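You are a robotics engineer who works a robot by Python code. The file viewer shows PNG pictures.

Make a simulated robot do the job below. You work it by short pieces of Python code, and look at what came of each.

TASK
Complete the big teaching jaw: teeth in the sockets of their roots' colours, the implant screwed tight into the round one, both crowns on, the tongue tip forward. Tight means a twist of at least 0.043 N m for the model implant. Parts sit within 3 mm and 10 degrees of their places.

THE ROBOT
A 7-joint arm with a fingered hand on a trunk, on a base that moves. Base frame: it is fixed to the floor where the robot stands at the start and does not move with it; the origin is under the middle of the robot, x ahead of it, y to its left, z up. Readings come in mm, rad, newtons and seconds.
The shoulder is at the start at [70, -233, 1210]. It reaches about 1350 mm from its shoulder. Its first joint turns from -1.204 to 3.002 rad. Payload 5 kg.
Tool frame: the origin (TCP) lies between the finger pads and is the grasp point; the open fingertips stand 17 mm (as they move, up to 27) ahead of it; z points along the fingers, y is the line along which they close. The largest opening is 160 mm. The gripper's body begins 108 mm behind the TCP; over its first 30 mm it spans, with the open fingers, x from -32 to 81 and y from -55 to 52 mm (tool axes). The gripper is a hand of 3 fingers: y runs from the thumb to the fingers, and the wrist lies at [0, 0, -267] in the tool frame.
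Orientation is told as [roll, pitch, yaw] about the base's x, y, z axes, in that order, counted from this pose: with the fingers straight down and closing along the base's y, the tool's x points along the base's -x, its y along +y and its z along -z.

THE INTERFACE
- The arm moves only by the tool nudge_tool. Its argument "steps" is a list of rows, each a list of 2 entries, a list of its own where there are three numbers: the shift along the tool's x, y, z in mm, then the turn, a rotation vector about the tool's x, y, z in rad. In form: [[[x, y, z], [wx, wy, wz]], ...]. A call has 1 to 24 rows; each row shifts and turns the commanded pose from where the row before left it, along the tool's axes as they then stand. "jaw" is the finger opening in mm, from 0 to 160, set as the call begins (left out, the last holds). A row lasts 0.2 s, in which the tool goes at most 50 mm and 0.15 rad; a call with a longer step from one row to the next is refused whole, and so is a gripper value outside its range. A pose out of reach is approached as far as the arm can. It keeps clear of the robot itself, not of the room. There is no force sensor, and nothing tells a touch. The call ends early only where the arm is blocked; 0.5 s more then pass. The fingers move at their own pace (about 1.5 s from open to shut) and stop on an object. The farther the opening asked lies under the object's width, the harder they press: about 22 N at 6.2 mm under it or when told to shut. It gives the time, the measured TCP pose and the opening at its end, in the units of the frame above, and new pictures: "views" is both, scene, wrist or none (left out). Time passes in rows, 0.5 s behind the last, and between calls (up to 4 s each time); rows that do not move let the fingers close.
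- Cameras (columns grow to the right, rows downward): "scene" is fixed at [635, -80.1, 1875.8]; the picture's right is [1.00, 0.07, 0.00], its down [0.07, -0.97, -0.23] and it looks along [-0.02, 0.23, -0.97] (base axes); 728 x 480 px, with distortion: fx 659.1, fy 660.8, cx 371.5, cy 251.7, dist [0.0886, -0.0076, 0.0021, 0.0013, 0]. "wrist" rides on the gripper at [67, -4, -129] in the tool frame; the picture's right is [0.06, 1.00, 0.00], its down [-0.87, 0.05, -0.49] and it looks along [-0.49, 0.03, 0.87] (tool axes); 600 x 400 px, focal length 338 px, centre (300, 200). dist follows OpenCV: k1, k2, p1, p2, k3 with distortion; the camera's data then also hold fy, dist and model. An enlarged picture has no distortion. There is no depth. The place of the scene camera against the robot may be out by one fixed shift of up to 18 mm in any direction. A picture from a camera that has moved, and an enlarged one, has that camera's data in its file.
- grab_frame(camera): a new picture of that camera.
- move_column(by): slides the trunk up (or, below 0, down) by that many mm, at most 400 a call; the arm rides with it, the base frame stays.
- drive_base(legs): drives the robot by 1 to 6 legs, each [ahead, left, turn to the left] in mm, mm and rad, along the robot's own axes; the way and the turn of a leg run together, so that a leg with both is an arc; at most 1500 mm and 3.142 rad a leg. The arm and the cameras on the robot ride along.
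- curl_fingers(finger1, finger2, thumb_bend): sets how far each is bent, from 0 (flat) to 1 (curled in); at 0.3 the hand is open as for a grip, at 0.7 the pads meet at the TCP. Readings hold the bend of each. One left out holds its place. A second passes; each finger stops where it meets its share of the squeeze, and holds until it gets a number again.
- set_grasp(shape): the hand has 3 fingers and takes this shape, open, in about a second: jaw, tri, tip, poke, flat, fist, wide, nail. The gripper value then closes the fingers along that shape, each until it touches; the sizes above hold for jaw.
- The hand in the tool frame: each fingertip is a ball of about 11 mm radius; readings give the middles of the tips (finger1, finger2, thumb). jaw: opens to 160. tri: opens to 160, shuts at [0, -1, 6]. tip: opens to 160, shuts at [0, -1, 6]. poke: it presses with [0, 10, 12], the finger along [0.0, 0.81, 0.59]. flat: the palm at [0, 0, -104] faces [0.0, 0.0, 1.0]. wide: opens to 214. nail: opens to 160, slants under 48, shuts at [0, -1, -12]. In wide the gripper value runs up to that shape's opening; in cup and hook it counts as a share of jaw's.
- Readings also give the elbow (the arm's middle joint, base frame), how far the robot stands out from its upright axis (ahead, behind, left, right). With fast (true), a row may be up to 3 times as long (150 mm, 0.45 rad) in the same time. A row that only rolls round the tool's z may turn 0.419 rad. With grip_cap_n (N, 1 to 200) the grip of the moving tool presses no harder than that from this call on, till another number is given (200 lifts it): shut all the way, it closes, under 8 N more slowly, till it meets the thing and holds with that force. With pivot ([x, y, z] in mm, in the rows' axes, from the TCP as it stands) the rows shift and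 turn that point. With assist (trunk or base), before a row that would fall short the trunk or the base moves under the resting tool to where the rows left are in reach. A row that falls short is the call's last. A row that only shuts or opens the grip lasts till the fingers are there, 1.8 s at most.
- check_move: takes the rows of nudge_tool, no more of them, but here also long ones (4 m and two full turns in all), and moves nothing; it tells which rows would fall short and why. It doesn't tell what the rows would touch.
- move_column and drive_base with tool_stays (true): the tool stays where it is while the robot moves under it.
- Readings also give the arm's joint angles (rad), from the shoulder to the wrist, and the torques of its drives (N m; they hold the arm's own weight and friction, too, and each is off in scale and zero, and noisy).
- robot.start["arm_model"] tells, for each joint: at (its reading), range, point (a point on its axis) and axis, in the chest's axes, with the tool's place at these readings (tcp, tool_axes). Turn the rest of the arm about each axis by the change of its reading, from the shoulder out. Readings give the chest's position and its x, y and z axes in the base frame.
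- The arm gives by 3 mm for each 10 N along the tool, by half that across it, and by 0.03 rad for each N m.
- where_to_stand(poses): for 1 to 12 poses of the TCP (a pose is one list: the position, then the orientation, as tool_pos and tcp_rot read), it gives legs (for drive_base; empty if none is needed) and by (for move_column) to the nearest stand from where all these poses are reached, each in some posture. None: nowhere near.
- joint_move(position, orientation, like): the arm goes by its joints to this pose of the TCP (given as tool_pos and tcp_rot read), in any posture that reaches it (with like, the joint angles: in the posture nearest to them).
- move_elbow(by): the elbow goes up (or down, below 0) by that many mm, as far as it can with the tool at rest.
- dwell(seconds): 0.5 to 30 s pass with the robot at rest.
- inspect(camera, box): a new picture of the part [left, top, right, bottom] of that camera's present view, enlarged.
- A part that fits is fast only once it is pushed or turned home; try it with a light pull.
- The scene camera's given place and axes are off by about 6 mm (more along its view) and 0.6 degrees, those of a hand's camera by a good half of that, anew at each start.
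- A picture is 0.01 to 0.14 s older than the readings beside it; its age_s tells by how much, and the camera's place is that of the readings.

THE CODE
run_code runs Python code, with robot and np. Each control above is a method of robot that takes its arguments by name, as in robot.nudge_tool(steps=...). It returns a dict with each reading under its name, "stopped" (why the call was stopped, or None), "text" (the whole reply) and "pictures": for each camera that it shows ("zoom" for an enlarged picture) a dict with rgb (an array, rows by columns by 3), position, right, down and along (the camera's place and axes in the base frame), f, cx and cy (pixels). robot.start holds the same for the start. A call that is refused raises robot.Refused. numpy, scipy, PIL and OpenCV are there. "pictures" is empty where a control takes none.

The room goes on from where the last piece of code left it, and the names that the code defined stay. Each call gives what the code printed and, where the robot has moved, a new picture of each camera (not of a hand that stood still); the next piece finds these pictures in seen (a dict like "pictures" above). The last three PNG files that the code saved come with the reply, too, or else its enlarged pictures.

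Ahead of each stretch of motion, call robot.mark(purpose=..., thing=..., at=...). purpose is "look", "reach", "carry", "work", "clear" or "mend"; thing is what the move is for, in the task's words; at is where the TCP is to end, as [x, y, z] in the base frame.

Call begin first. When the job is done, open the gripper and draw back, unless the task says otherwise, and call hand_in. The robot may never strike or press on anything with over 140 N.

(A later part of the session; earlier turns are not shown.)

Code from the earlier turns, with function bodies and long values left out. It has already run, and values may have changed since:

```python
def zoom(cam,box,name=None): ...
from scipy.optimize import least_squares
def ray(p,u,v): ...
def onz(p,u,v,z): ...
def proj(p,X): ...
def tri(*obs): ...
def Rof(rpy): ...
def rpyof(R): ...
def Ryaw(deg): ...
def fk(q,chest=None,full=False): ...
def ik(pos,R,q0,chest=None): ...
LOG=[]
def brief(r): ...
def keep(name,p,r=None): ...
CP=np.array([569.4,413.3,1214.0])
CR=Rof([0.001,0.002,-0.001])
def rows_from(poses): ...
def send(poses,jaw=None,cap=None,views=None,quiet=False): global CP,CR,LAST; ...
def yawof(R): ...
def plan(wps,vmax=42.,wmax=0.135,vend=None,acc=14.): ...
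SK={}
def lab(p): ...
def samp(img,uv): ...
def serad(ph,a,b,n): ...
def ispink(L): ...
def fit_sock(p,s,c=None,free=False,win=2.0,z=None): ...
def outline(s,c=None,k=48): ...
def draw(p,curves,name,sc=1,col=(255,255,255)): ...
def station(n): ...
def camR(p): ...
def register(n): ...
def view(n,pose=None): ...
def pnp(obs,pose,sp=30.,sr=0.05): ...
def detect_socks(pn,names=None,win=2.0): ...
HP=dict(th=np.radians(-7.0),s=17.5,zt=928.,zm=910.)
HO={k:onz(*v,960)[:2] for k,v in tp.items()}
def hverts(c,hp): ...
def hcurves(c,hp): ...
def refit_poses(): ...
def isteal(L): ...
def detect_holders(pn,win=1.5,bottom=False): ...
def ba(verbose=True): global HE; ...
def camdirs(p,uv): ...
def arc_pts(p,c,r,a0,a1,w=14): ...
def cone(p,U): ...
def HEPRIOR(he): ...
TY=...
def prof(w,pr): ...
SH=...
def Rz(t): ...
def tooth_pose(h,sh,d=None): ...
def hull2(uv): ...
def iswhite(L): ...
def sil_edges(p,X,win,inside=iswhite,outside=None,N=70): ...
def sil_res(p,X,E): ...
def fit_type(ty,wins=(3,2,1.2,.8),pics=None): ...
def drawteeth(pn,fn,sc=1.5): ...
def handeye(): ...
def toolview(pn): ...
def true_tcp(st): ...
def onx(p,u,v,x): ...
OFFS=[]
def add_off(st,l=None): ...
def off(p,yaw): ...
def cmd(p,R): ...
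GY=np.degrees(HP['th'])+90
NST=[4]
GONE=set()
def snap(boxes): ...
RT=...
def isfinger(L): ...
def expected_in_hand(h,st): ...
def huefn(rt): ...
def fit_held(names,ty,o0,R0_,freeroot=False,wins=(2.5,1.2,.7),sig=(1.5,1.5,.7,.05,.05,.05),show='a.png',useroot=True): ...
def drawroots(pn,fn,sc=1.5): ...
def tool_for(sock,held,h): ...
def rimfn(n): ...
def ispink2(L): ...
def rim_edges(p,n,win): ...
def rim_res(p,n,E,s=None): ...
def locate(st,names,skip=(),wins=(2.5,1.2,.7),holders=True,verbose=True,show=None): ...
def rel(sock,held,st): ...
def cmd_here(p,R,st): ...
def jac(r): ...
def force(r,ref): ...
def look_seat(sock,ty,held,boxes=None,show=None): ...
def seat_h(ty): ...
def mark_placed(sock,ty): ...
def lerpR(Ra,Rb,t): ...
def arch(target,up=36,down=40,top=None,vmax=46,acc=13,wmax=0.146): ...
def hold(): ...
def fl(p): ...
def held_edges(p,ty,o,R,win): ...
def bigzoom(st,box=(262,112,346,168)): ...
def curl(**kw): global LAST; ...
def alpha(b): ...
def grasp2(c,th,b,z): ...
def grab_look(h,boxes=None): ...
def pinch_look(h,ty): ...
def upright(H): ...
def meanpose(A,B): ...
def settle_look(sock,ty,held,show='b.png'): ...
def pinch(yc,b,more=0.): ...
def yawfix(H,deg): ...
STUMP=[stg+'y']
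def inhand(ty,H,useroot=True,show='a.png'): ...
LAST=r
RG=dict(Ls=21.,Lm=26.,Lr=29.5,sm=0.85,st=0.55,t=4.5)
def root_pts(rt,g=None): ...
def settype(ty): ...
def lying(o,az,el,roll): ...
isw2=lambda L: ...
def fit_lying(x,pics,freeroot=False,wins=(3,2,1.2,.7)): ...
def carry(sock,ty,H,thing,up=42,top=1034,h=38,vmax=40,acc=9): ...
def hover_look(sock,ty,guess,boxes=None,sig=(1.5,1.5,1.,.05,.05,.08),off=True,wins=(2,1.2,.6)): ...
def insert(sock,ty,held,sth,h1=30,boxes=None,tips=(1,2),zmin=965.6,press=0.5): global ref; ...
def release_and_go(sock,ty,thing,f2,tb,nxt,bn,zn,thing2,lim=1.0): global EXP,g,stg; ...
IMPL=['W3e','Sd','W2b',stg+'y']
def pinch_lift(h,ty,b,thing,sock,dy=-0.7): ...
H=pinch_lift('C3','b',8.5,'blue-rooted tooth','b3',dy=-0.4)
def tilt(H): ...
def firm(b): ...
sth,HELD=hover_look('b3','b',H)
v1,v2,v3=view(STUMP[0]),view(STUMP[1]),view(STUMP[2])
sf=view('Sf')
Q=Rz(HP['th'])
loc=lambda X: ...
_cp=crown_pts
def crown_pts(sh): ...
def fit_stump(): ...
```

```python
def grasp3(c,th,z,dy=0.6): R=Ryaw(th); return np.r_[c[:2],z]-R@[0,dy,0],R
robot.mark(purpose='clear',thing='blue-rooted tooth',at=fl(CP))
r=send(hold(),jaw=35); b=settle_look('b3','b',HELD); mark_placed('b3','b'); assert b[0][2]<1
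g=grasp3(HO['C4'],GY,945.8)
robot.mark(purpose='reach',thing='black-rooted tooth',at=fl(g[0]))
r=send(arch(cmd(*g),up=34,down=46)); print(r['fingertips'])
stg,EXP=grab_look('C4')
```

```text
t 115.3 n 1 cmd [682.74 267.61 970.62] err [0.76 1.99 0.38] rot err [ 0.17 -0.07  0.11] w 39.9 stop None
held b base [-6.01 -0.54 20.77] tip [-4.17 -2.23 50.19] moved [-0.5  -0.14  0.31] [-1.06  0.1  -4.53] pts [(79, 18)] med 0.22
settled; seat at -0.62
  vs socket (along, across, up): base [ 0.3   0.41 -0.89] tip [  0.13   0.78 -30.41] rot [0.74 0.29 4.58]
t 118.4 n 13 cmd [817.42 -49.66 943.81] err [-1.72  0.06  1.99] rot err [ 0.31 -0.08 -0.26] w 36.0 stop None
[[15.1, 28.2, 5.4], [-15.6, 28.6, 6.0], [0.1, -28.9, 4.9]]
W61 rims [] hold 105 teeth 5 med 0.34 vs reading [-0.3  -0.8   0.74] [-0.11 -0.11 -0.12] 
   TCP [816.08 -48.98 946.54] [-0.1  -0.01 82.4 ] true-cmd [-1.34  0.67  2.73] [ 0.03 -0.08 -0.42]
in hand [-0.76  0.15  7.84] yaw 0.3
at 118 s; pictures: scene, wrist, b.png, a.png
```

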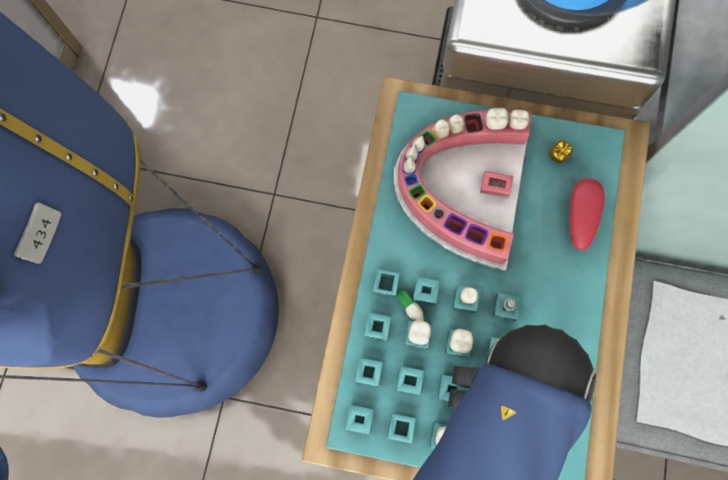

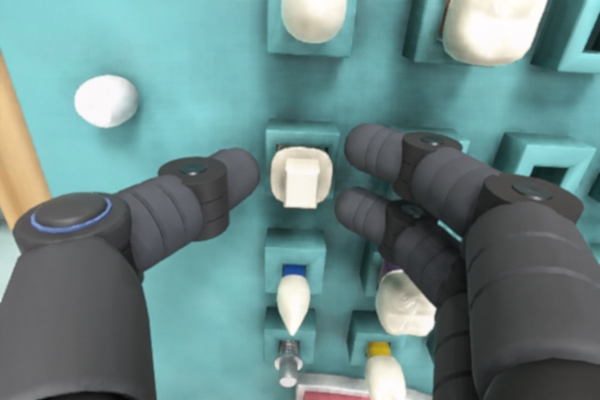

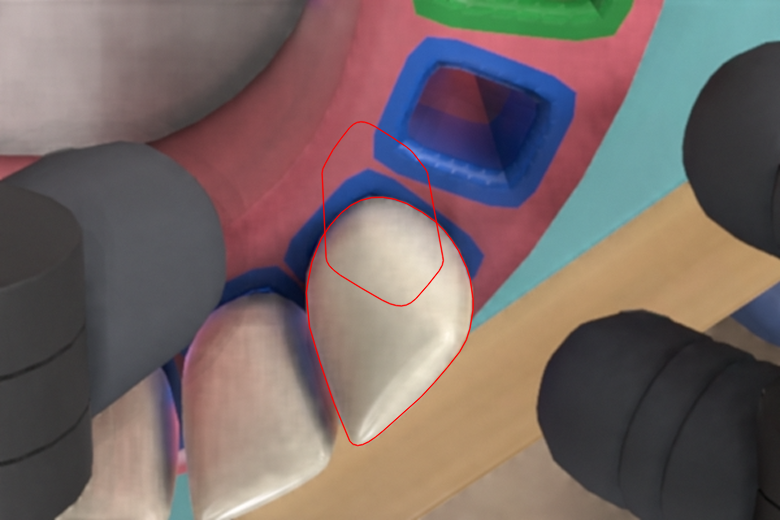

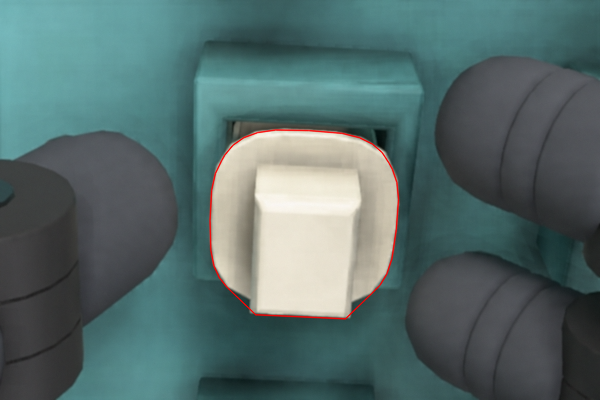

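```python
WC=[stg+'w']; keep(stg+'w',zoom('wrist',[55,62,160,140],'b.png')); IMPL.append(stg+'v'); keep(stg+'v',zoom('wrist',[245,330,345,397],'c.png'))
r=send([(CP+[0.4,0.6,-1.5],CR)])
r=send(hold(),jaw=0); print(r['fingertips'],force(r,LOG[-2]['r']))
H=pinch_look('C4','blk'); GONE.add('C4')
robot.mark(purpose='carry',thing='black-rooted tooth',at=fl(tool_for('blk',H,10)[0]))
r=send(plan([(CP+[0,0,16],CR)],vmax=10,acc=5)); print(r['fingertips']); H=inhand('blk',H,False)
```

```text
t 118.8 n 1 cmd [817.82 -49.06 942.31] err [-1.22  0.46  1.79] rot err [ 0.29 -0.19 -0.26] w 36.0 stop None
t 120.5 n 1 cmd [817.82 -49.06 942.31] err [-1.62  0.56  2.29] rot err [ 0.31 -0.08 -0.26] w 20.8 stop None
[[15.1, 20.1, 6.1], [-14.9, 19.5, 6.6], [0.2, -20.2, 4.0]] [-1.21  0.26  0.87]
holder axis in hand [0.54 0.63 6.7 ]
held blk base [0.13 2.1  6.49] tip [ 0.41  1.32 36.  ] moved [-0.42  1.49 -0.21] [ 1.55  0.55 -3.76] pts [(22, 0)] med 0.21
t 121.6 n 4 cmd [817.82 -49.06 958.31] err [-0.22  1.16  0.39] rot err [ 0.29 -0.19 -0.26] w 20.2 stop None
[[15.1, 20.1, 6.1], [-15.0, 19.1, 6.2], [0.2, -20.2, 4.0]]
held blk base [0.22 2.17 7.22] tip [-0.42  0.77 36.7 ] moved [0.11 0.08 0.73] [ 1.17 -1.86  2.13] pts [(27, 0)] med 0.37
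at 122 s; pictures: scene, wrist, b.png, c.png, a.png
```

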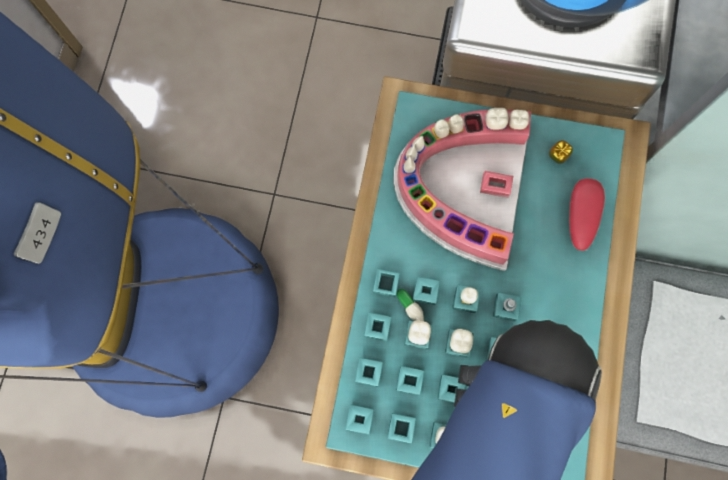

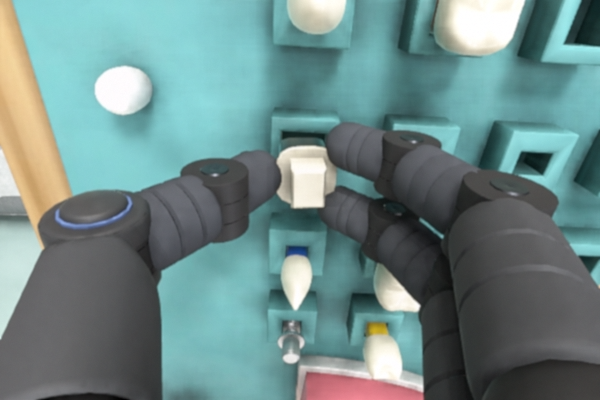

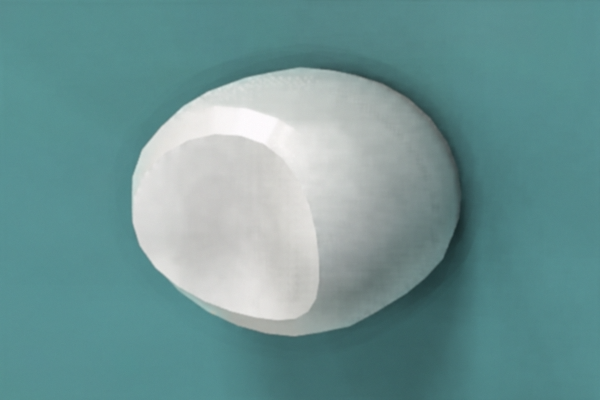

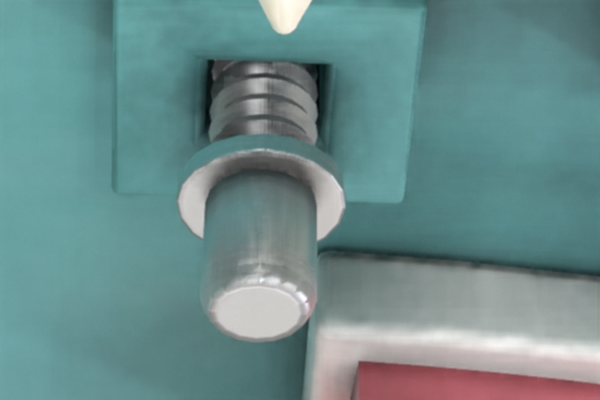

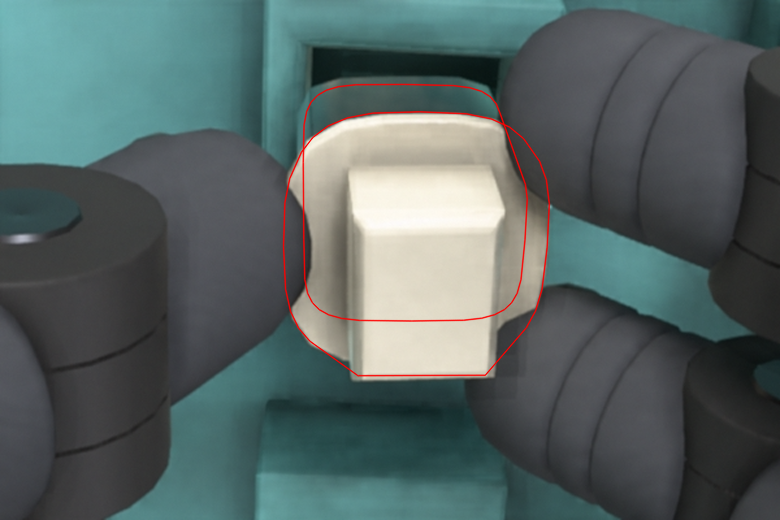

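```python
def mkheld(base,tipxy,yaw):
    z=np.r_[np.array(base[:2])-tipxy,-RG['Lr']]; z/=np.linalg.norm(z); y=np.array([-np.sin(np.radians(yaw)),np.cos(np.radians(yaw)),0]); y-=z*(y@z); y/=np.linalg.norm(y)
    return np.array(base,float),np.c_[np.cross(y,z),y,z]
def yaw_in_hand(H): return np.degrees(np.arctan2(-H[1][0,1],H[1][1,1]))
print(yaw_in_hand(H))
H=mkheld([0.2,2.15,6.9],[0.5,1.3],-2.2)
def carry(sock,ty,H,thing,up=42,top=1034,h=38,vmax=40,acc=9,down=22):
    robot.mark(purpose='carry',thing=thing,at=fl(tool_for(sock,H,4)[0]))
    ps=arch(cmd(*tool_for(sock,H,h)),up=up,down=down,top=top,vmax=vmax,acc=acc); r=send(ps); print(r['bend'],r['fingertips']); return r
r=carry('blk','blk',H,'black-rooted tooth',up=32,top=1034,vmax=44,acc=11)
sth,HELD=hover_look('blk','blk',H,sig=(1,1,.5,.03,.03,.05))
```

```text
-1.881057672192997
t 125.1 n 15 cmd [770.57 349.57 995.85] err [0.33 1.13 1.65] rot err [-0.17 -0.11 -0.13] w 20.3 stop None
[0.66, 0.66, 0.65] [[15.1, 20.1, 6.1], [-14.5, 18.5, 5.9], [0.2, -20.2, 4.0]]
W64 rims [('blk', 23), ('g+', 16)] hold 0 teeth 4 med 0.32 vs reading [-0.22 -0.16  0.38] [-0.04 -0.07 -0.01] 
   TCP [771.83 351.53 998.82] [ 1.36 -0.85  9.74] true-cmd [1.26 1.97 2.96] [-0.21 -0.29 -0.07]
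held blk base [0.57 1.64 6.77] tip [ 0.89  1.18 36.29] moved [ 0.37 -0.52 -0.13] [-0.77  0.04 -0.86] pts [(23, 0), (25, 0)] med 0.15
  vs socket (along, across, up): base [-0.14 -0.14 39.23] tip [0.   0.1  9.71] rot [ 0.46 -0.27  0.85]
at 125 s; pictures: scene, wrist, b.png, a.png
```

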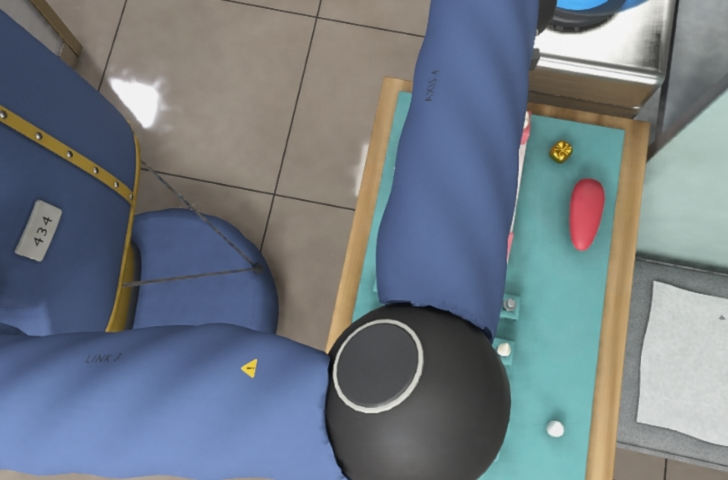

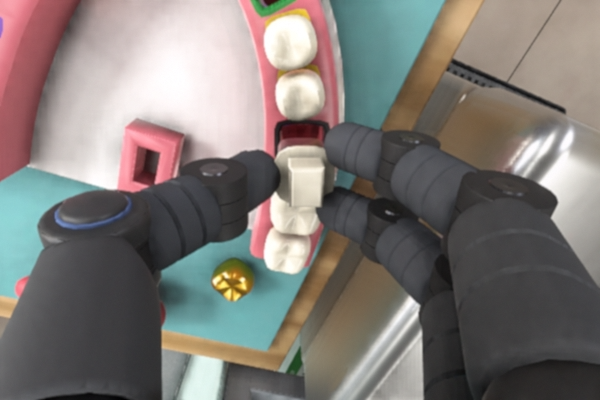

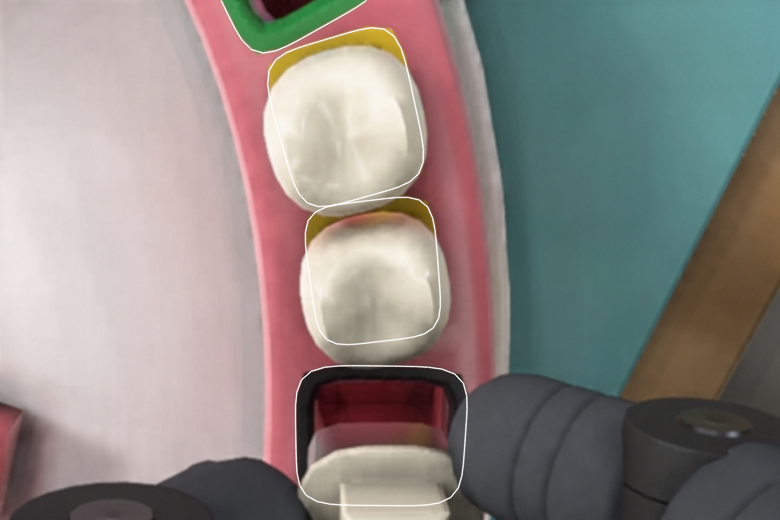

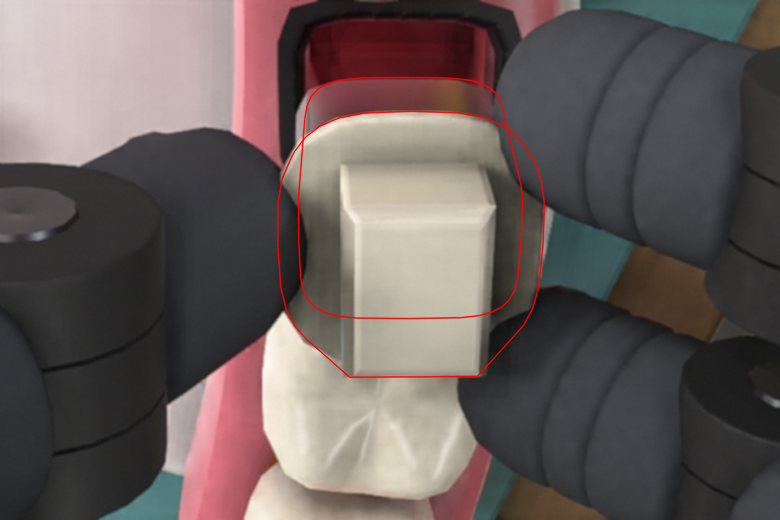

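```python
o=insert('blk','blk',HELD,sth,tips=(0,1,2),zmin=966.3)
```

```text
down to h 12.65
t 126.5 n 6 cmd [770.67 349.78 970.25] err [-0.57  2.02  1.05] rot err [ 0.04 -0.21 -0.09] w 20.6 stop None
force [-0.46  0.47  0.65] [[15.1, 20.1, 6.1], [-14.5, 18.5, 5.9], [0.2, -20.2, 4.0]] seat at -0.5
held blk base [0.33 1.19 7.04] tip [ 0.55  0.64 36.56] moved [-0.24 -0.45  0.27] [ 0.18 -0.18  0.17] pts [(33, 2)] med 0.26
  TCP [771.23 352.4  972.79] true-cmd [0.56 2.62 2.55]
  vs socket (along, across, up): base [-0.33  0.35 12.93] tip [ -0.27   0.38 -16.6 ] rot [ 0.07 -0.12 -0.05]
at 127 s; pictures: scene, wrist, a.png
```

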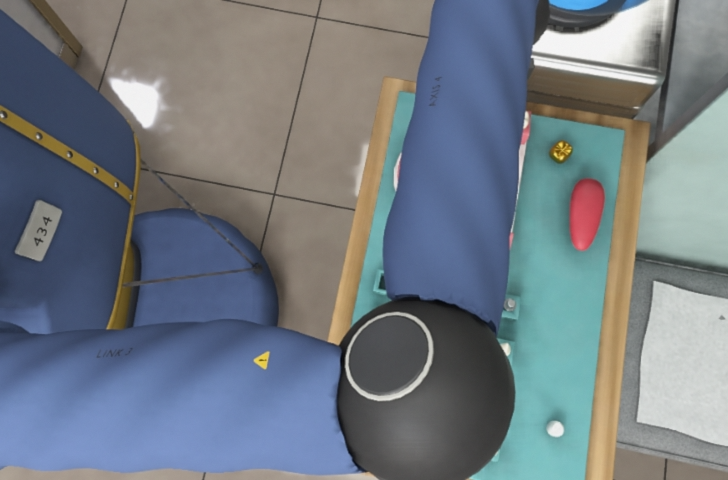

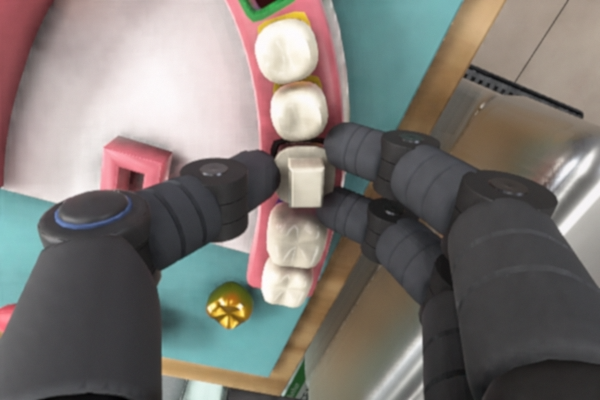

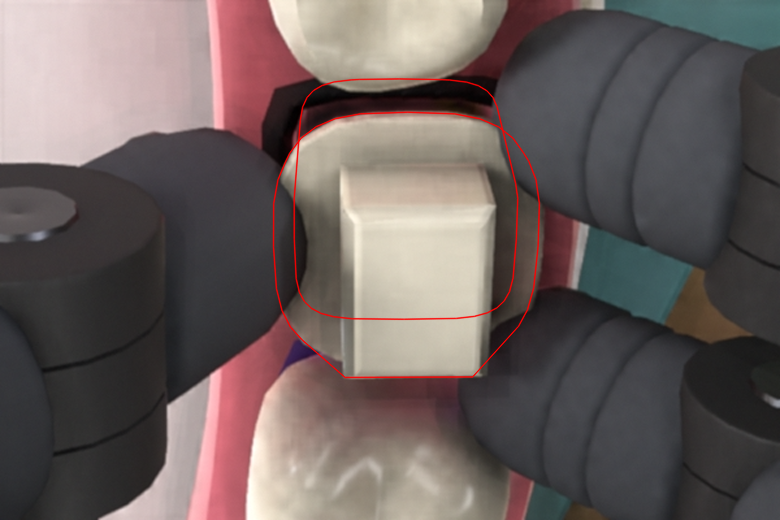

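```python
robot.mark(purpose='clear',thing='black-rooted tooth',at=fl(CP))
r=send(hold(),jaw=34); b=settle_look('blk','blk',HELD); stb='W%d'%(NST[0]-1)
GC=[stb+'y']; keep(GC[0],zoom('wrist',[185,272,280,340],'c.png'))
assert b[0][2]<1
mark_placed('blk','blk')
g=grasp3(HO['D3'],GY,957.0)
robot.mark(purpose='reach',thing='orange-rooted tooth',at=fl(g[0]))
r=send(arch(cmd(*g),up=34,down=42)); print(r['fingertips'])
stg,EXP=grab_look('D3')
```

```text
t 127.7 n 1 cmd [770.67 349.78 970.25] err [-0.37  1.82  0.95] rot err [ 0.04 -0.21 -0.09] w 34.2 stop None
held blk base [-0.02  1.01 20.73] tip [ 0.06  0.45 50.25] moved [-0.29 -0.    0.49] [ 0.02 -0.38 -0.28] pts [(21, 0)] med 0.16
settled; seat at -0.5
  vs socket (along, across, up): base [ 0.39 -0.02 -0.99] tip [  0.59  -0.04 -30.51] rot [-0.04 -0.39  0.27]
t 131.4 n 16 cmd [ 749.34 -107.45  955.2 ] err [-2.24 -0.55  0.4 ] rot err [ 0.29  0.06 -0.18] w 33.4 stop None
[[15.9, 27.8, 7.1], [-15.2, 26.9, 6.9], [0.1, -28.7, 4.5]]
W67 rims [] hold 147 teeth 5 med 0.37 vs reading [-0.96 -0.49  0.14] [ 0.06 -0.12 -0.07] 
   TCP [ 747.72 -106.05  956.48] [ 0.2  -0.11 82.46] true-cmd [-1.63  1.4   1.28] [ 0.12  0.17 -0.34]
in hand [-0.03 -0.37 19.21] yaw 0.3
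at 131 s; pictures: scene, wrist, b.png, c.png, a.png
```

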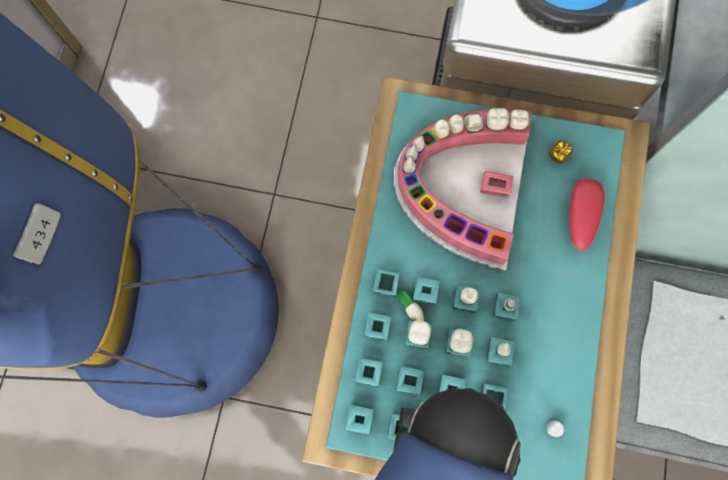

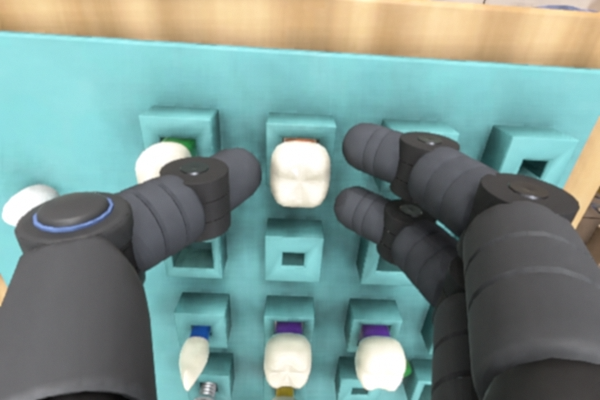

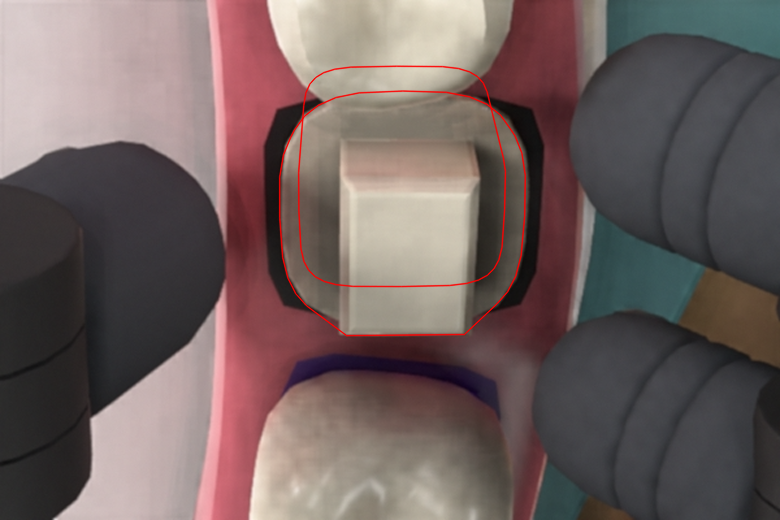

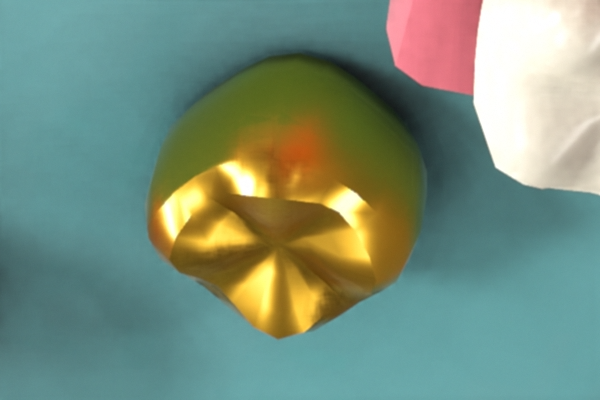

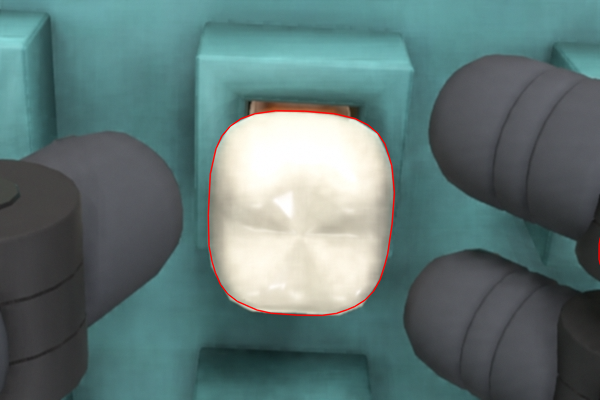

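```python
def grip_carry3(h,sock,ty,thing,top=1030):
    global sth,HELD
    GONE.add(h); E=mkheld([EXP[0][0],1.0,EXP[0][2]],[EXP[0][0],1.0],0)
    robot.mark(purpose='carry',thing=thing,at=fl(tool_for(sock,E,seat_h(ty))[0]))
    ps=hold()+arch(cmd(*tool_for(sock,E,38)),up=42,down=14,top=top,vmax=44,acc=12); print(len(ps))
    r=send(ps,jaw=0); print(r['fingertips'],r['joint angles'])
    sth,HELD=hover_look(sock,ty,E,boxes=[[185,0,425,170],[235,100,375,215],[170,190,430,400],[262,112,346,168]],wins=(1.5,1,.6),sig=(1.5,1.5,.7,.04,.04,.06))
grip_carry3('D3','or-','or','orange-rooted tooth')
```

```text
16
t 135.4 n 16 cmd [ 812.99  170.09 1008.02] err [ 0.81 -0.19  1.18] rot err [ 0.22  0.07 -0.21] w 17.0 stop None
[[15.1, 17.8, 5.8], [-15.0, 17.8, 6.2], [-0.2, -20.9, 4.9]] [2.229, 0.243, -2.142, 1.829, -1.03, 0.513, -1.351]
W68 rims [('or-', 28), ('b4', 43), ('g-', 40), ('y-', 49), ('rnd', 54), ('pu1', 60), ('pu2', 20)] hold 0 teeth 1 med 0.22 vs reading [ 0.74 -0.55 -0.  ] [0.   0.   0.07] 
   TCP [ 814.22  170.52 1009.38] [ -0.12   0.01 165.8 ] true-cmd [1.23 0.42 1.36] [ 0.1   0.03 -0.23]
held or base [ 0.43  0.38 18.52] tip [ 0.73  0.28 48.05] moved [ 0.32 -0.57 -0.69] [0.21 0.58 0.39] pts [(55, 36), (30, 32)] med 0.24
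  vs socket (along, across, up): base [-2.31 -0.4  38.  ] tip [-2.61 -0.57  8.48] rot [-0.33  0.59 -0.53]
at 135 s; pictures: scene, wrist, b.png, a.png
```

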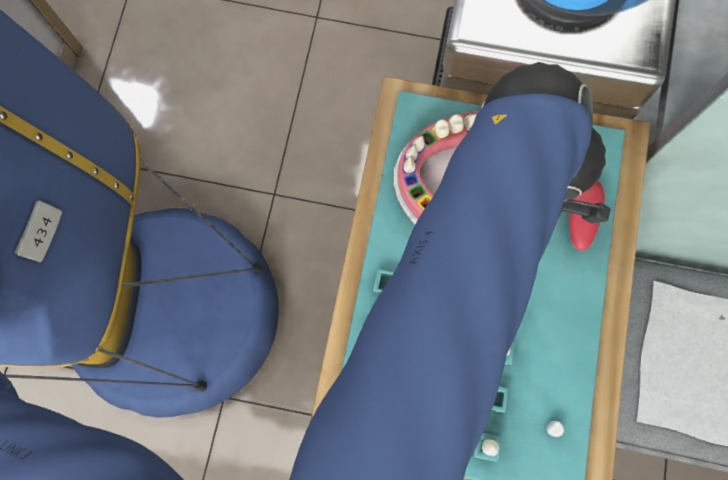

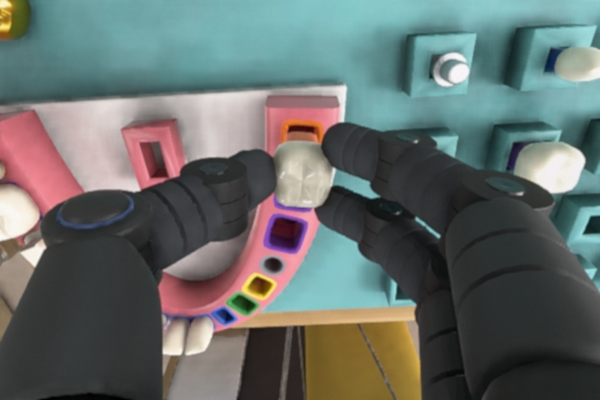

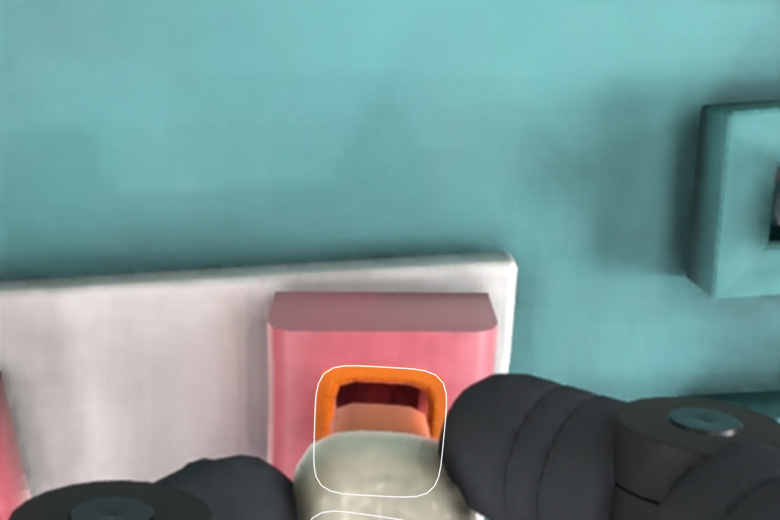

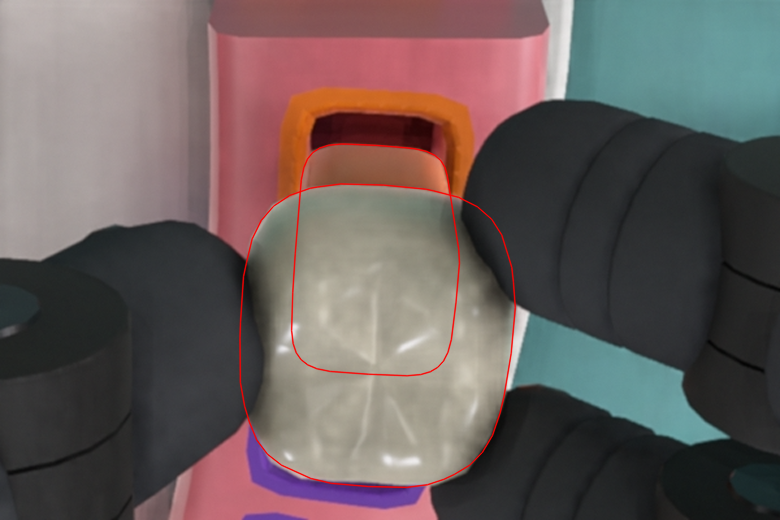

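```python
IMPL.append(sth+'y'); keep(sth+'y',zoom('wrist',[395,25,500,100],'b.png'))
TBP=['W7c',sth+'x']; keep(sth+'x',zoom('wrist',[100,105,215,200],'c.png'))
B3PT=[[185,0,425,170],[235,100,375,215],[170,190,430,400]]
o=insert('or-','or',HELD,sth,tips=(0,1,2),zmin=964.8,boxes=B3PT)
```

```text
down to h -0.59
t 137.0 n 7 cmd [810.86 170.32 968.78] err [-0.16  0.48  2.62] rot err [-0.18 -0.27 -0.29] w 17.3 stop None
force [-0.18 -0.32  1.71] [[15.1, 17.8, 5.8], [-15.0, 17.8, 6.2], [-0.2, -20.9, 4.9]] seat at -1.93
held or base [-0.45  0.42 19.03] tip [-1.04  0.22 48.55] moved [-0.5   0.08  0.51] [ 0.21 -1.72 -1.28] pts [(34, 5)] med 0.58
  TCP [811.43 171.25 970.8 ] true-cmd [0.56 0.94 2.01]
  vs socket (along, across, up): base [ 1.56 -0.23 -1.08] tip [  2.31  -0.24 -30.6 ] rot [-0.03 -1.46  1.2 ]
at 137 s; pictures: scene, wrist, b.png, c.png, a.png
```

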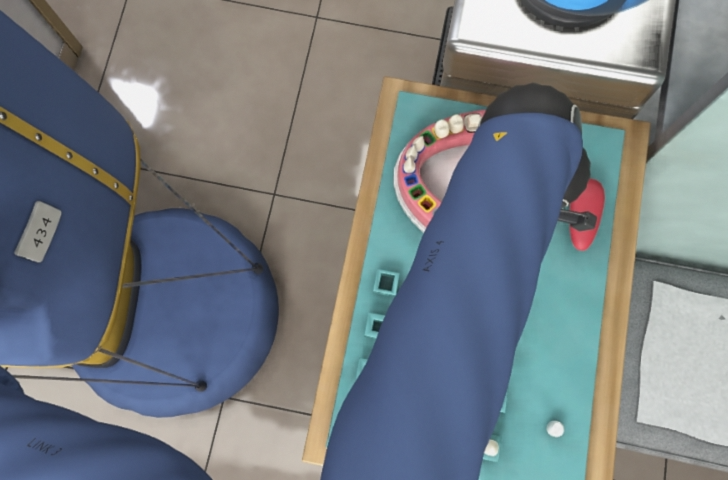

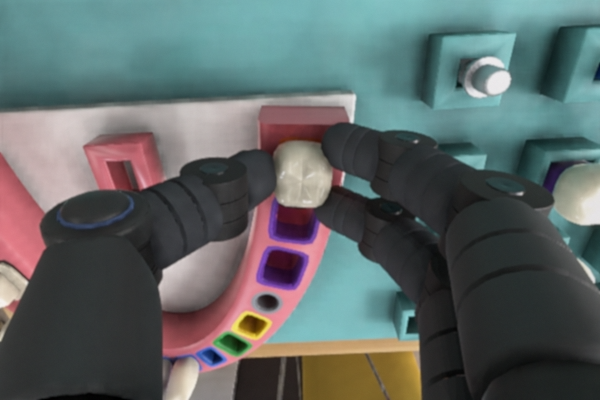

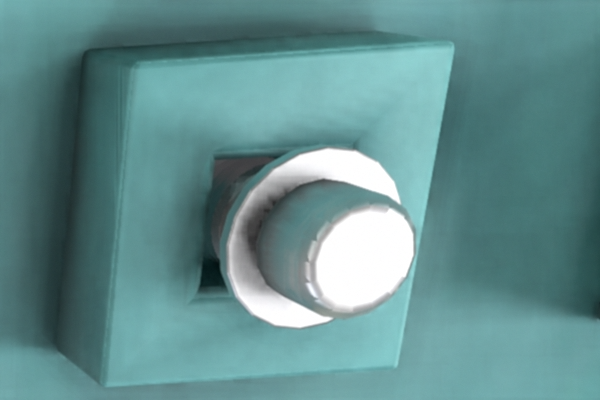

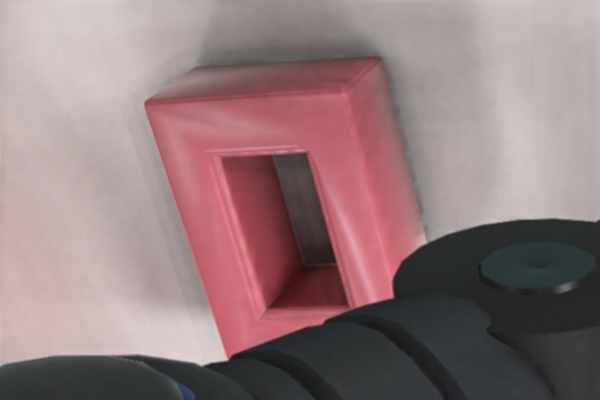

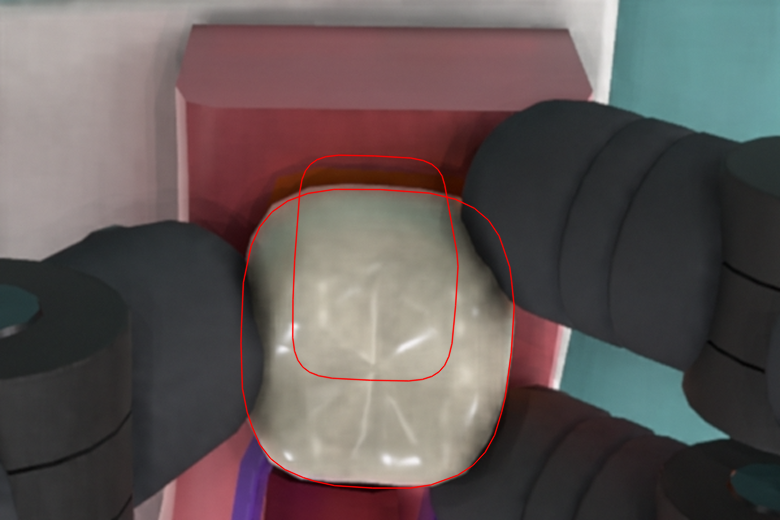

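```python
robot.mark(purpose='clear',thing='orange-rooted tooth',at=fl(CP))
r=curl(finger1=0.54,finger2=0.615,thumb_bend=0.62)
def settle_look(sock,ty,held=None,show='b.png',boxes=None):
    st,nm=snap(boxes or [[185,0,425,170],[235,105,375,235],[150,200,420,400]])
    p,R=locate(st,[nm[0],nm[2]],holders=False,verbose=False)
    s=SK[sock]; E=(R.T@(s['c']+[0,0,seat_h(ty)]-p),R.T@Rz(s['th']))
    H=fit_held([nm[1]],ty,*E,sig=(.5,.5,2,.02,.02,.05),wins=(2,1.2,.7),useroot=False,show=show); print('settled; seat at',round(seat_h(ty),2)); return rel(sock,H,st)
b=settle_look('or-','or'); assert b[0][2]<0.5; mark_placed('or-','or')
g=grasp2(HO['D4'],GY,10.5,952.6)
robot.mark(purpose='reach',thing='green-rooted tooth',at=fl(g[0]))
r=send(arch(cmd(*g),up=34,down=46)); print(r['fingertips'])
stg,EXP=grab_look('D4')
```

```text
t 138.1 bend [0.54, 0.61, 0.62] tips [[14.5, 41.7, 6.5], [-15.0, 28.0, 5.6], [0.6, -28.2, 4.9]] w 56.3 None
held or base [ 0.77  0.37 18.25] tip [ 0.86 -0.02 47.77] moved [-0.46 -0.48 -0.54] [ 0.46 -0.15 -0.44] pts [(81, 0)] med 0.3
settled; seat at -1.93
  vs socket (along, across, up): base [ 0.49 -0.58 -1.39] tip [  0.57  -0.82 -30.92] rot [-0.46 -0.16  0.44]
t 141.2 n 13 cmd [ 810.15 -122.56  950.75] err [-1.75  0.66  0.45] rot err [-0.15 -0.   -0.13] w 56.8 stop None
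[[15.0, 42.5, 6.2], [-15.0, 28.0, 5.6], [0.6, -28.2, 4.9]]
W71 rims [] hold 88 teeth 5 med 0.27 vs reading [-0.28 -0.05  0.28] [ 0.12 -0.08 -0.1 ] 
   TCP [ 808.45 -121.01  952.06] [ -0.05   0.18 105.02] true-cmd [-1.69  1.56  1.31] [-0.09 -0.04 -0.37]
in hand [-7.2  -0.75 13.31] yaw -22.3
at 141 s; pictures: scene, wrist, b.png, a.png
```

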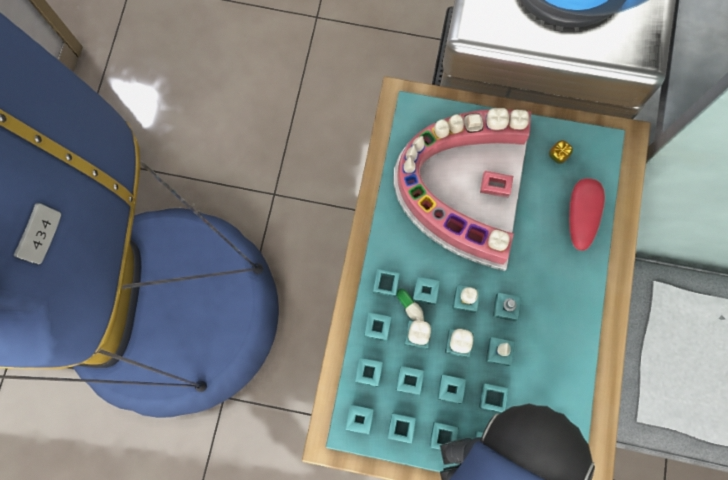

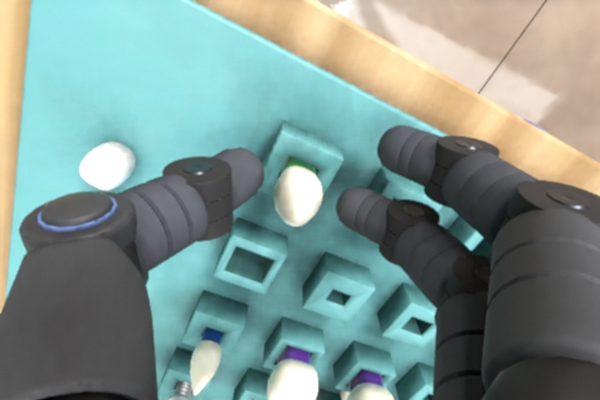

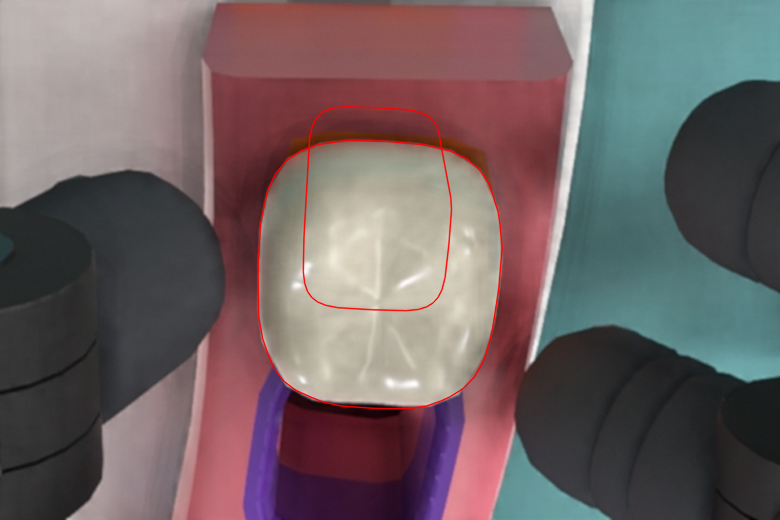

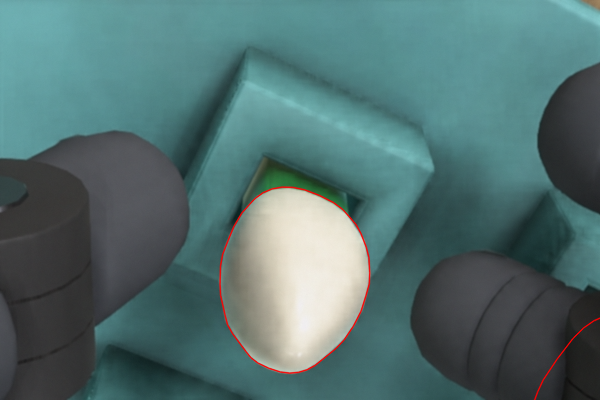

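```python
WC.append(stg+'w'); keep(stg+'w',zoom('wrist',[60,128,160,200],'b.png'))
H=pinch_lift('D4','g',10.5,'green-rooted tooth','g+',dy=-0.3); firm(10.5); print(tilt(H))
```

```text
t 142.4 bend [0.54, 0.67, 0.67] tips [[15.0, 42.5, 6.2], [-15.0, 15.4, 7.5], [0.6, -19.0, 5.2]] w 48.7 None
holder axis in hand [-7.04 -0.51 12.34]
held g base [-7.62 -1.36 12.41] tip [-7.42 -1.19 41.94] moved [-0.65 -0.89  0.08] [-0.34  0.59  5.39] pts [(69, 5)] med 0.19
t 143.7 n 4 cmd [ 810.15 -122.56  966.75] err [ 0.85  0.16 -0.05] rot err [-0.04  0.03 -0.13] w 47.9 stop None
[0.54, 0.67, 0.66] [[15.0, 42.5, 6.2], [-15.0, 15.4, 7.5], [0.6, -17.5, 3.8]]
held g base [-7.29 -1.14 12.27] tip [-6.   -2.94 41.72] moved [ 0.09  0.65 -0.12] [3.84 2.1  0.12] pts [(63, 12)] med 0.1
tip distance 36.6 over width 15.6
4.308437275102916
at 144 s; pictures: scene, wrist, b.png, a.png
```

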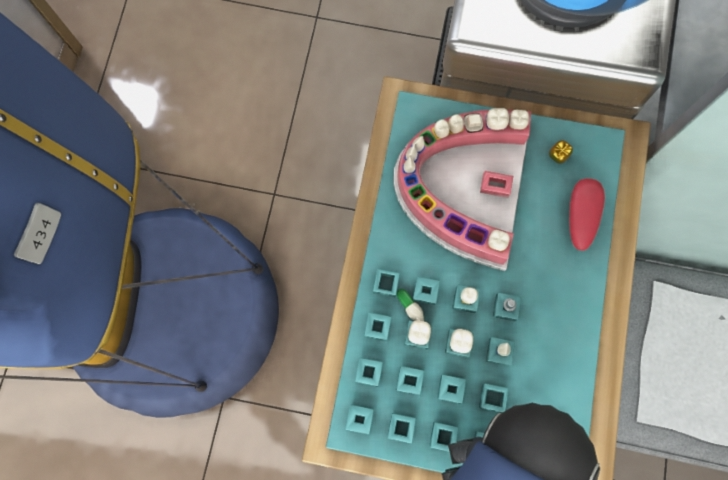

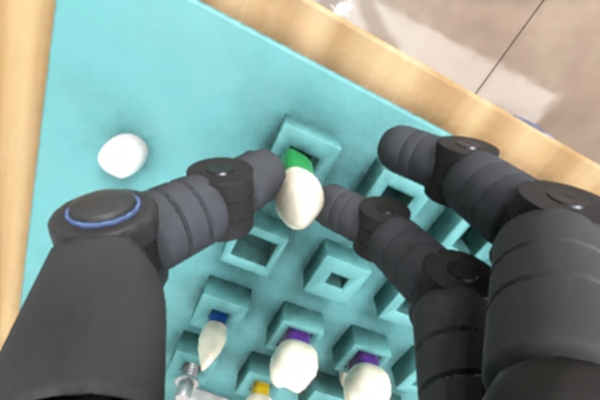

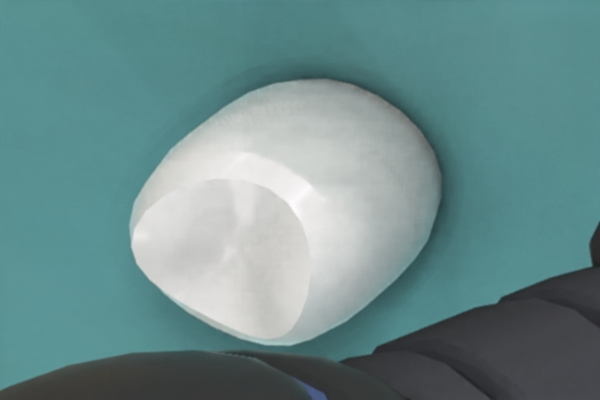

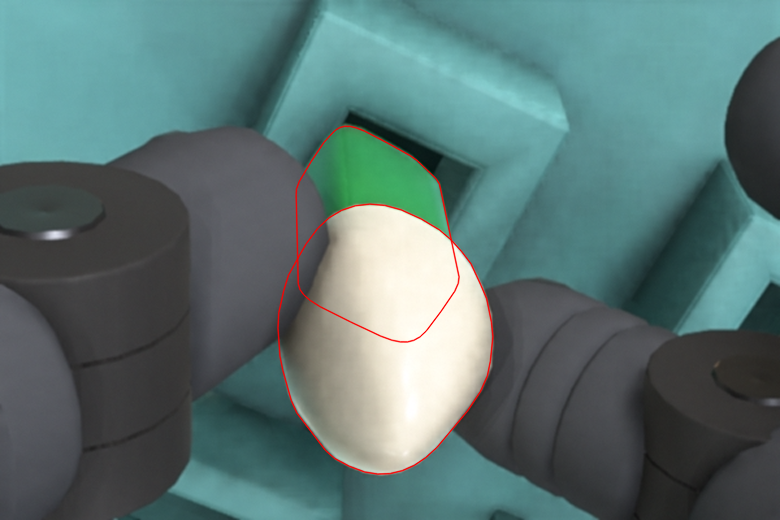

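```python
r=carry('g+','g',H,'green-rooted tooth',up=30,top=1036,down=24)
sth,HELD=hover_look('g+','g',H)
```

```text
t 147.7 n 18 cmd [ 699.37  316.04 1000.92] err [-1.57  2.06 -1.42] rot err [-0.12 -0.12  0.23] w 47.7 stop None
[0.54, 0.67, 0.66] [[15.0, 42.5, 6.2], [-15.0, 15.4, 7.5], [0.6, -17.5, 3.8]]
W74 rims [('g+', 22), ('b4', 31)] hold 0 teeth 3 med 0.19 vs reading [1.14 0.48 0.13] [ 0.05 -0.05 -0.09] 
   TCP [ 699.07  317.8  1000.77] [ 3.48 -2.68 66.91] true-cmd [-0.3   1.76 -0.15] [ 0.01 -0.07  0.11]
held g base [-7.55 -1.25 12.81] tip [-5.82 -3.53 42.2 ] moved [-0.35 -0.02  0.54] [ 0.88  0.93 -0.95] pts [(63, 25), (30, 17)] med 0.19
  vs socket (along, across, up): base [ 0.18  1.15 35.42] tip [0.1  0.55 5.9 ] rot [-1.16  0.16  1.02]
at 148 s; pictures: scene, wrist, b.png, a.png
```

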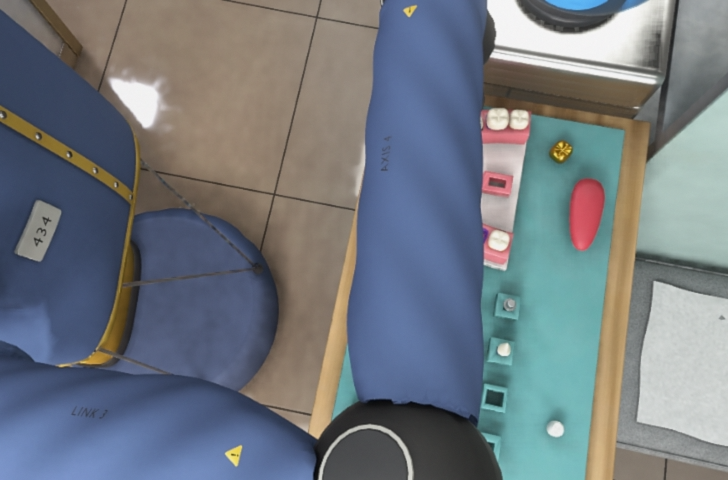

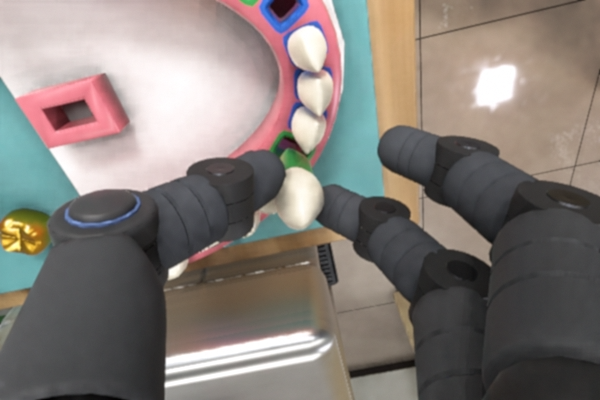

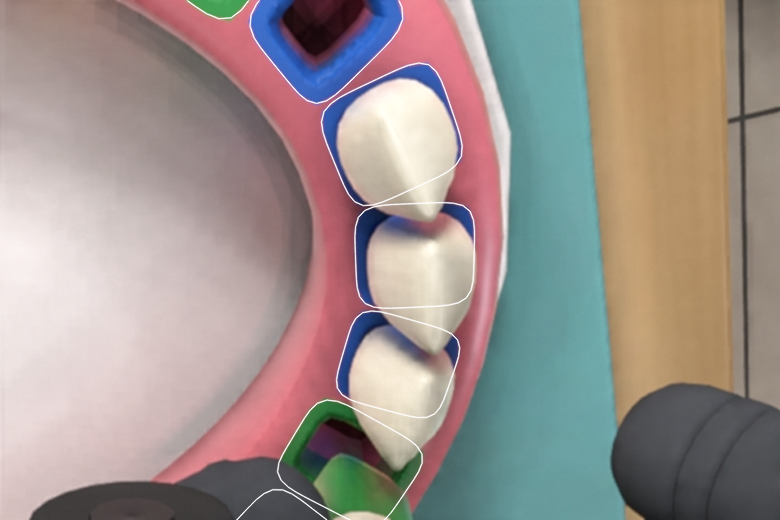

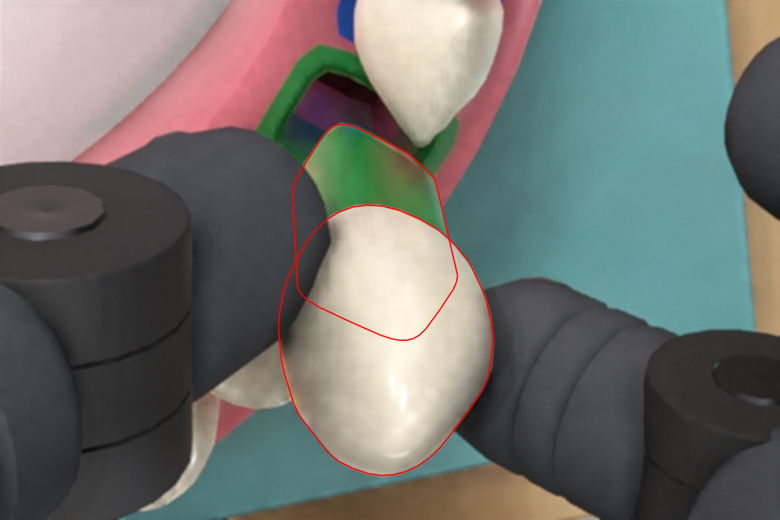

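```python
o=insert('g+','g',HELD,sth,zmin=966.4)
```

```text
down to h 6.82
t 149.3 n 6 cmd [699.95 314.88 970.07] err [-0.05  1.92  2.13] rot err [ 0.07 -0.12  0.04] w 47.3 stop None
force [0.16 0.45 2.54] [[15.0, 42.5, 6.2], [-15.0, 15.4, 7.5], [0.6, -17.5, 3.8]] seat at -0.47
held g base [-7.44 -1.05 12.54] tip [-5.61 -3.21 41.93] moved [ 0.08  0.17 -0.27] [-0.23  0.18  0.19] pts [(31, 3)] med 0.1
  TCP [700.3  316.54 971.76] true-cmd [0.34 1.66 1.69]
  vs socket (along, across, up): base [ 0.27 -0.38  6.79] tip [  0.16  -0.26 -22.73] rot [ 0.24  0.22 -0.35]
at 149 s; pictures: scene, wrist, a.png
```

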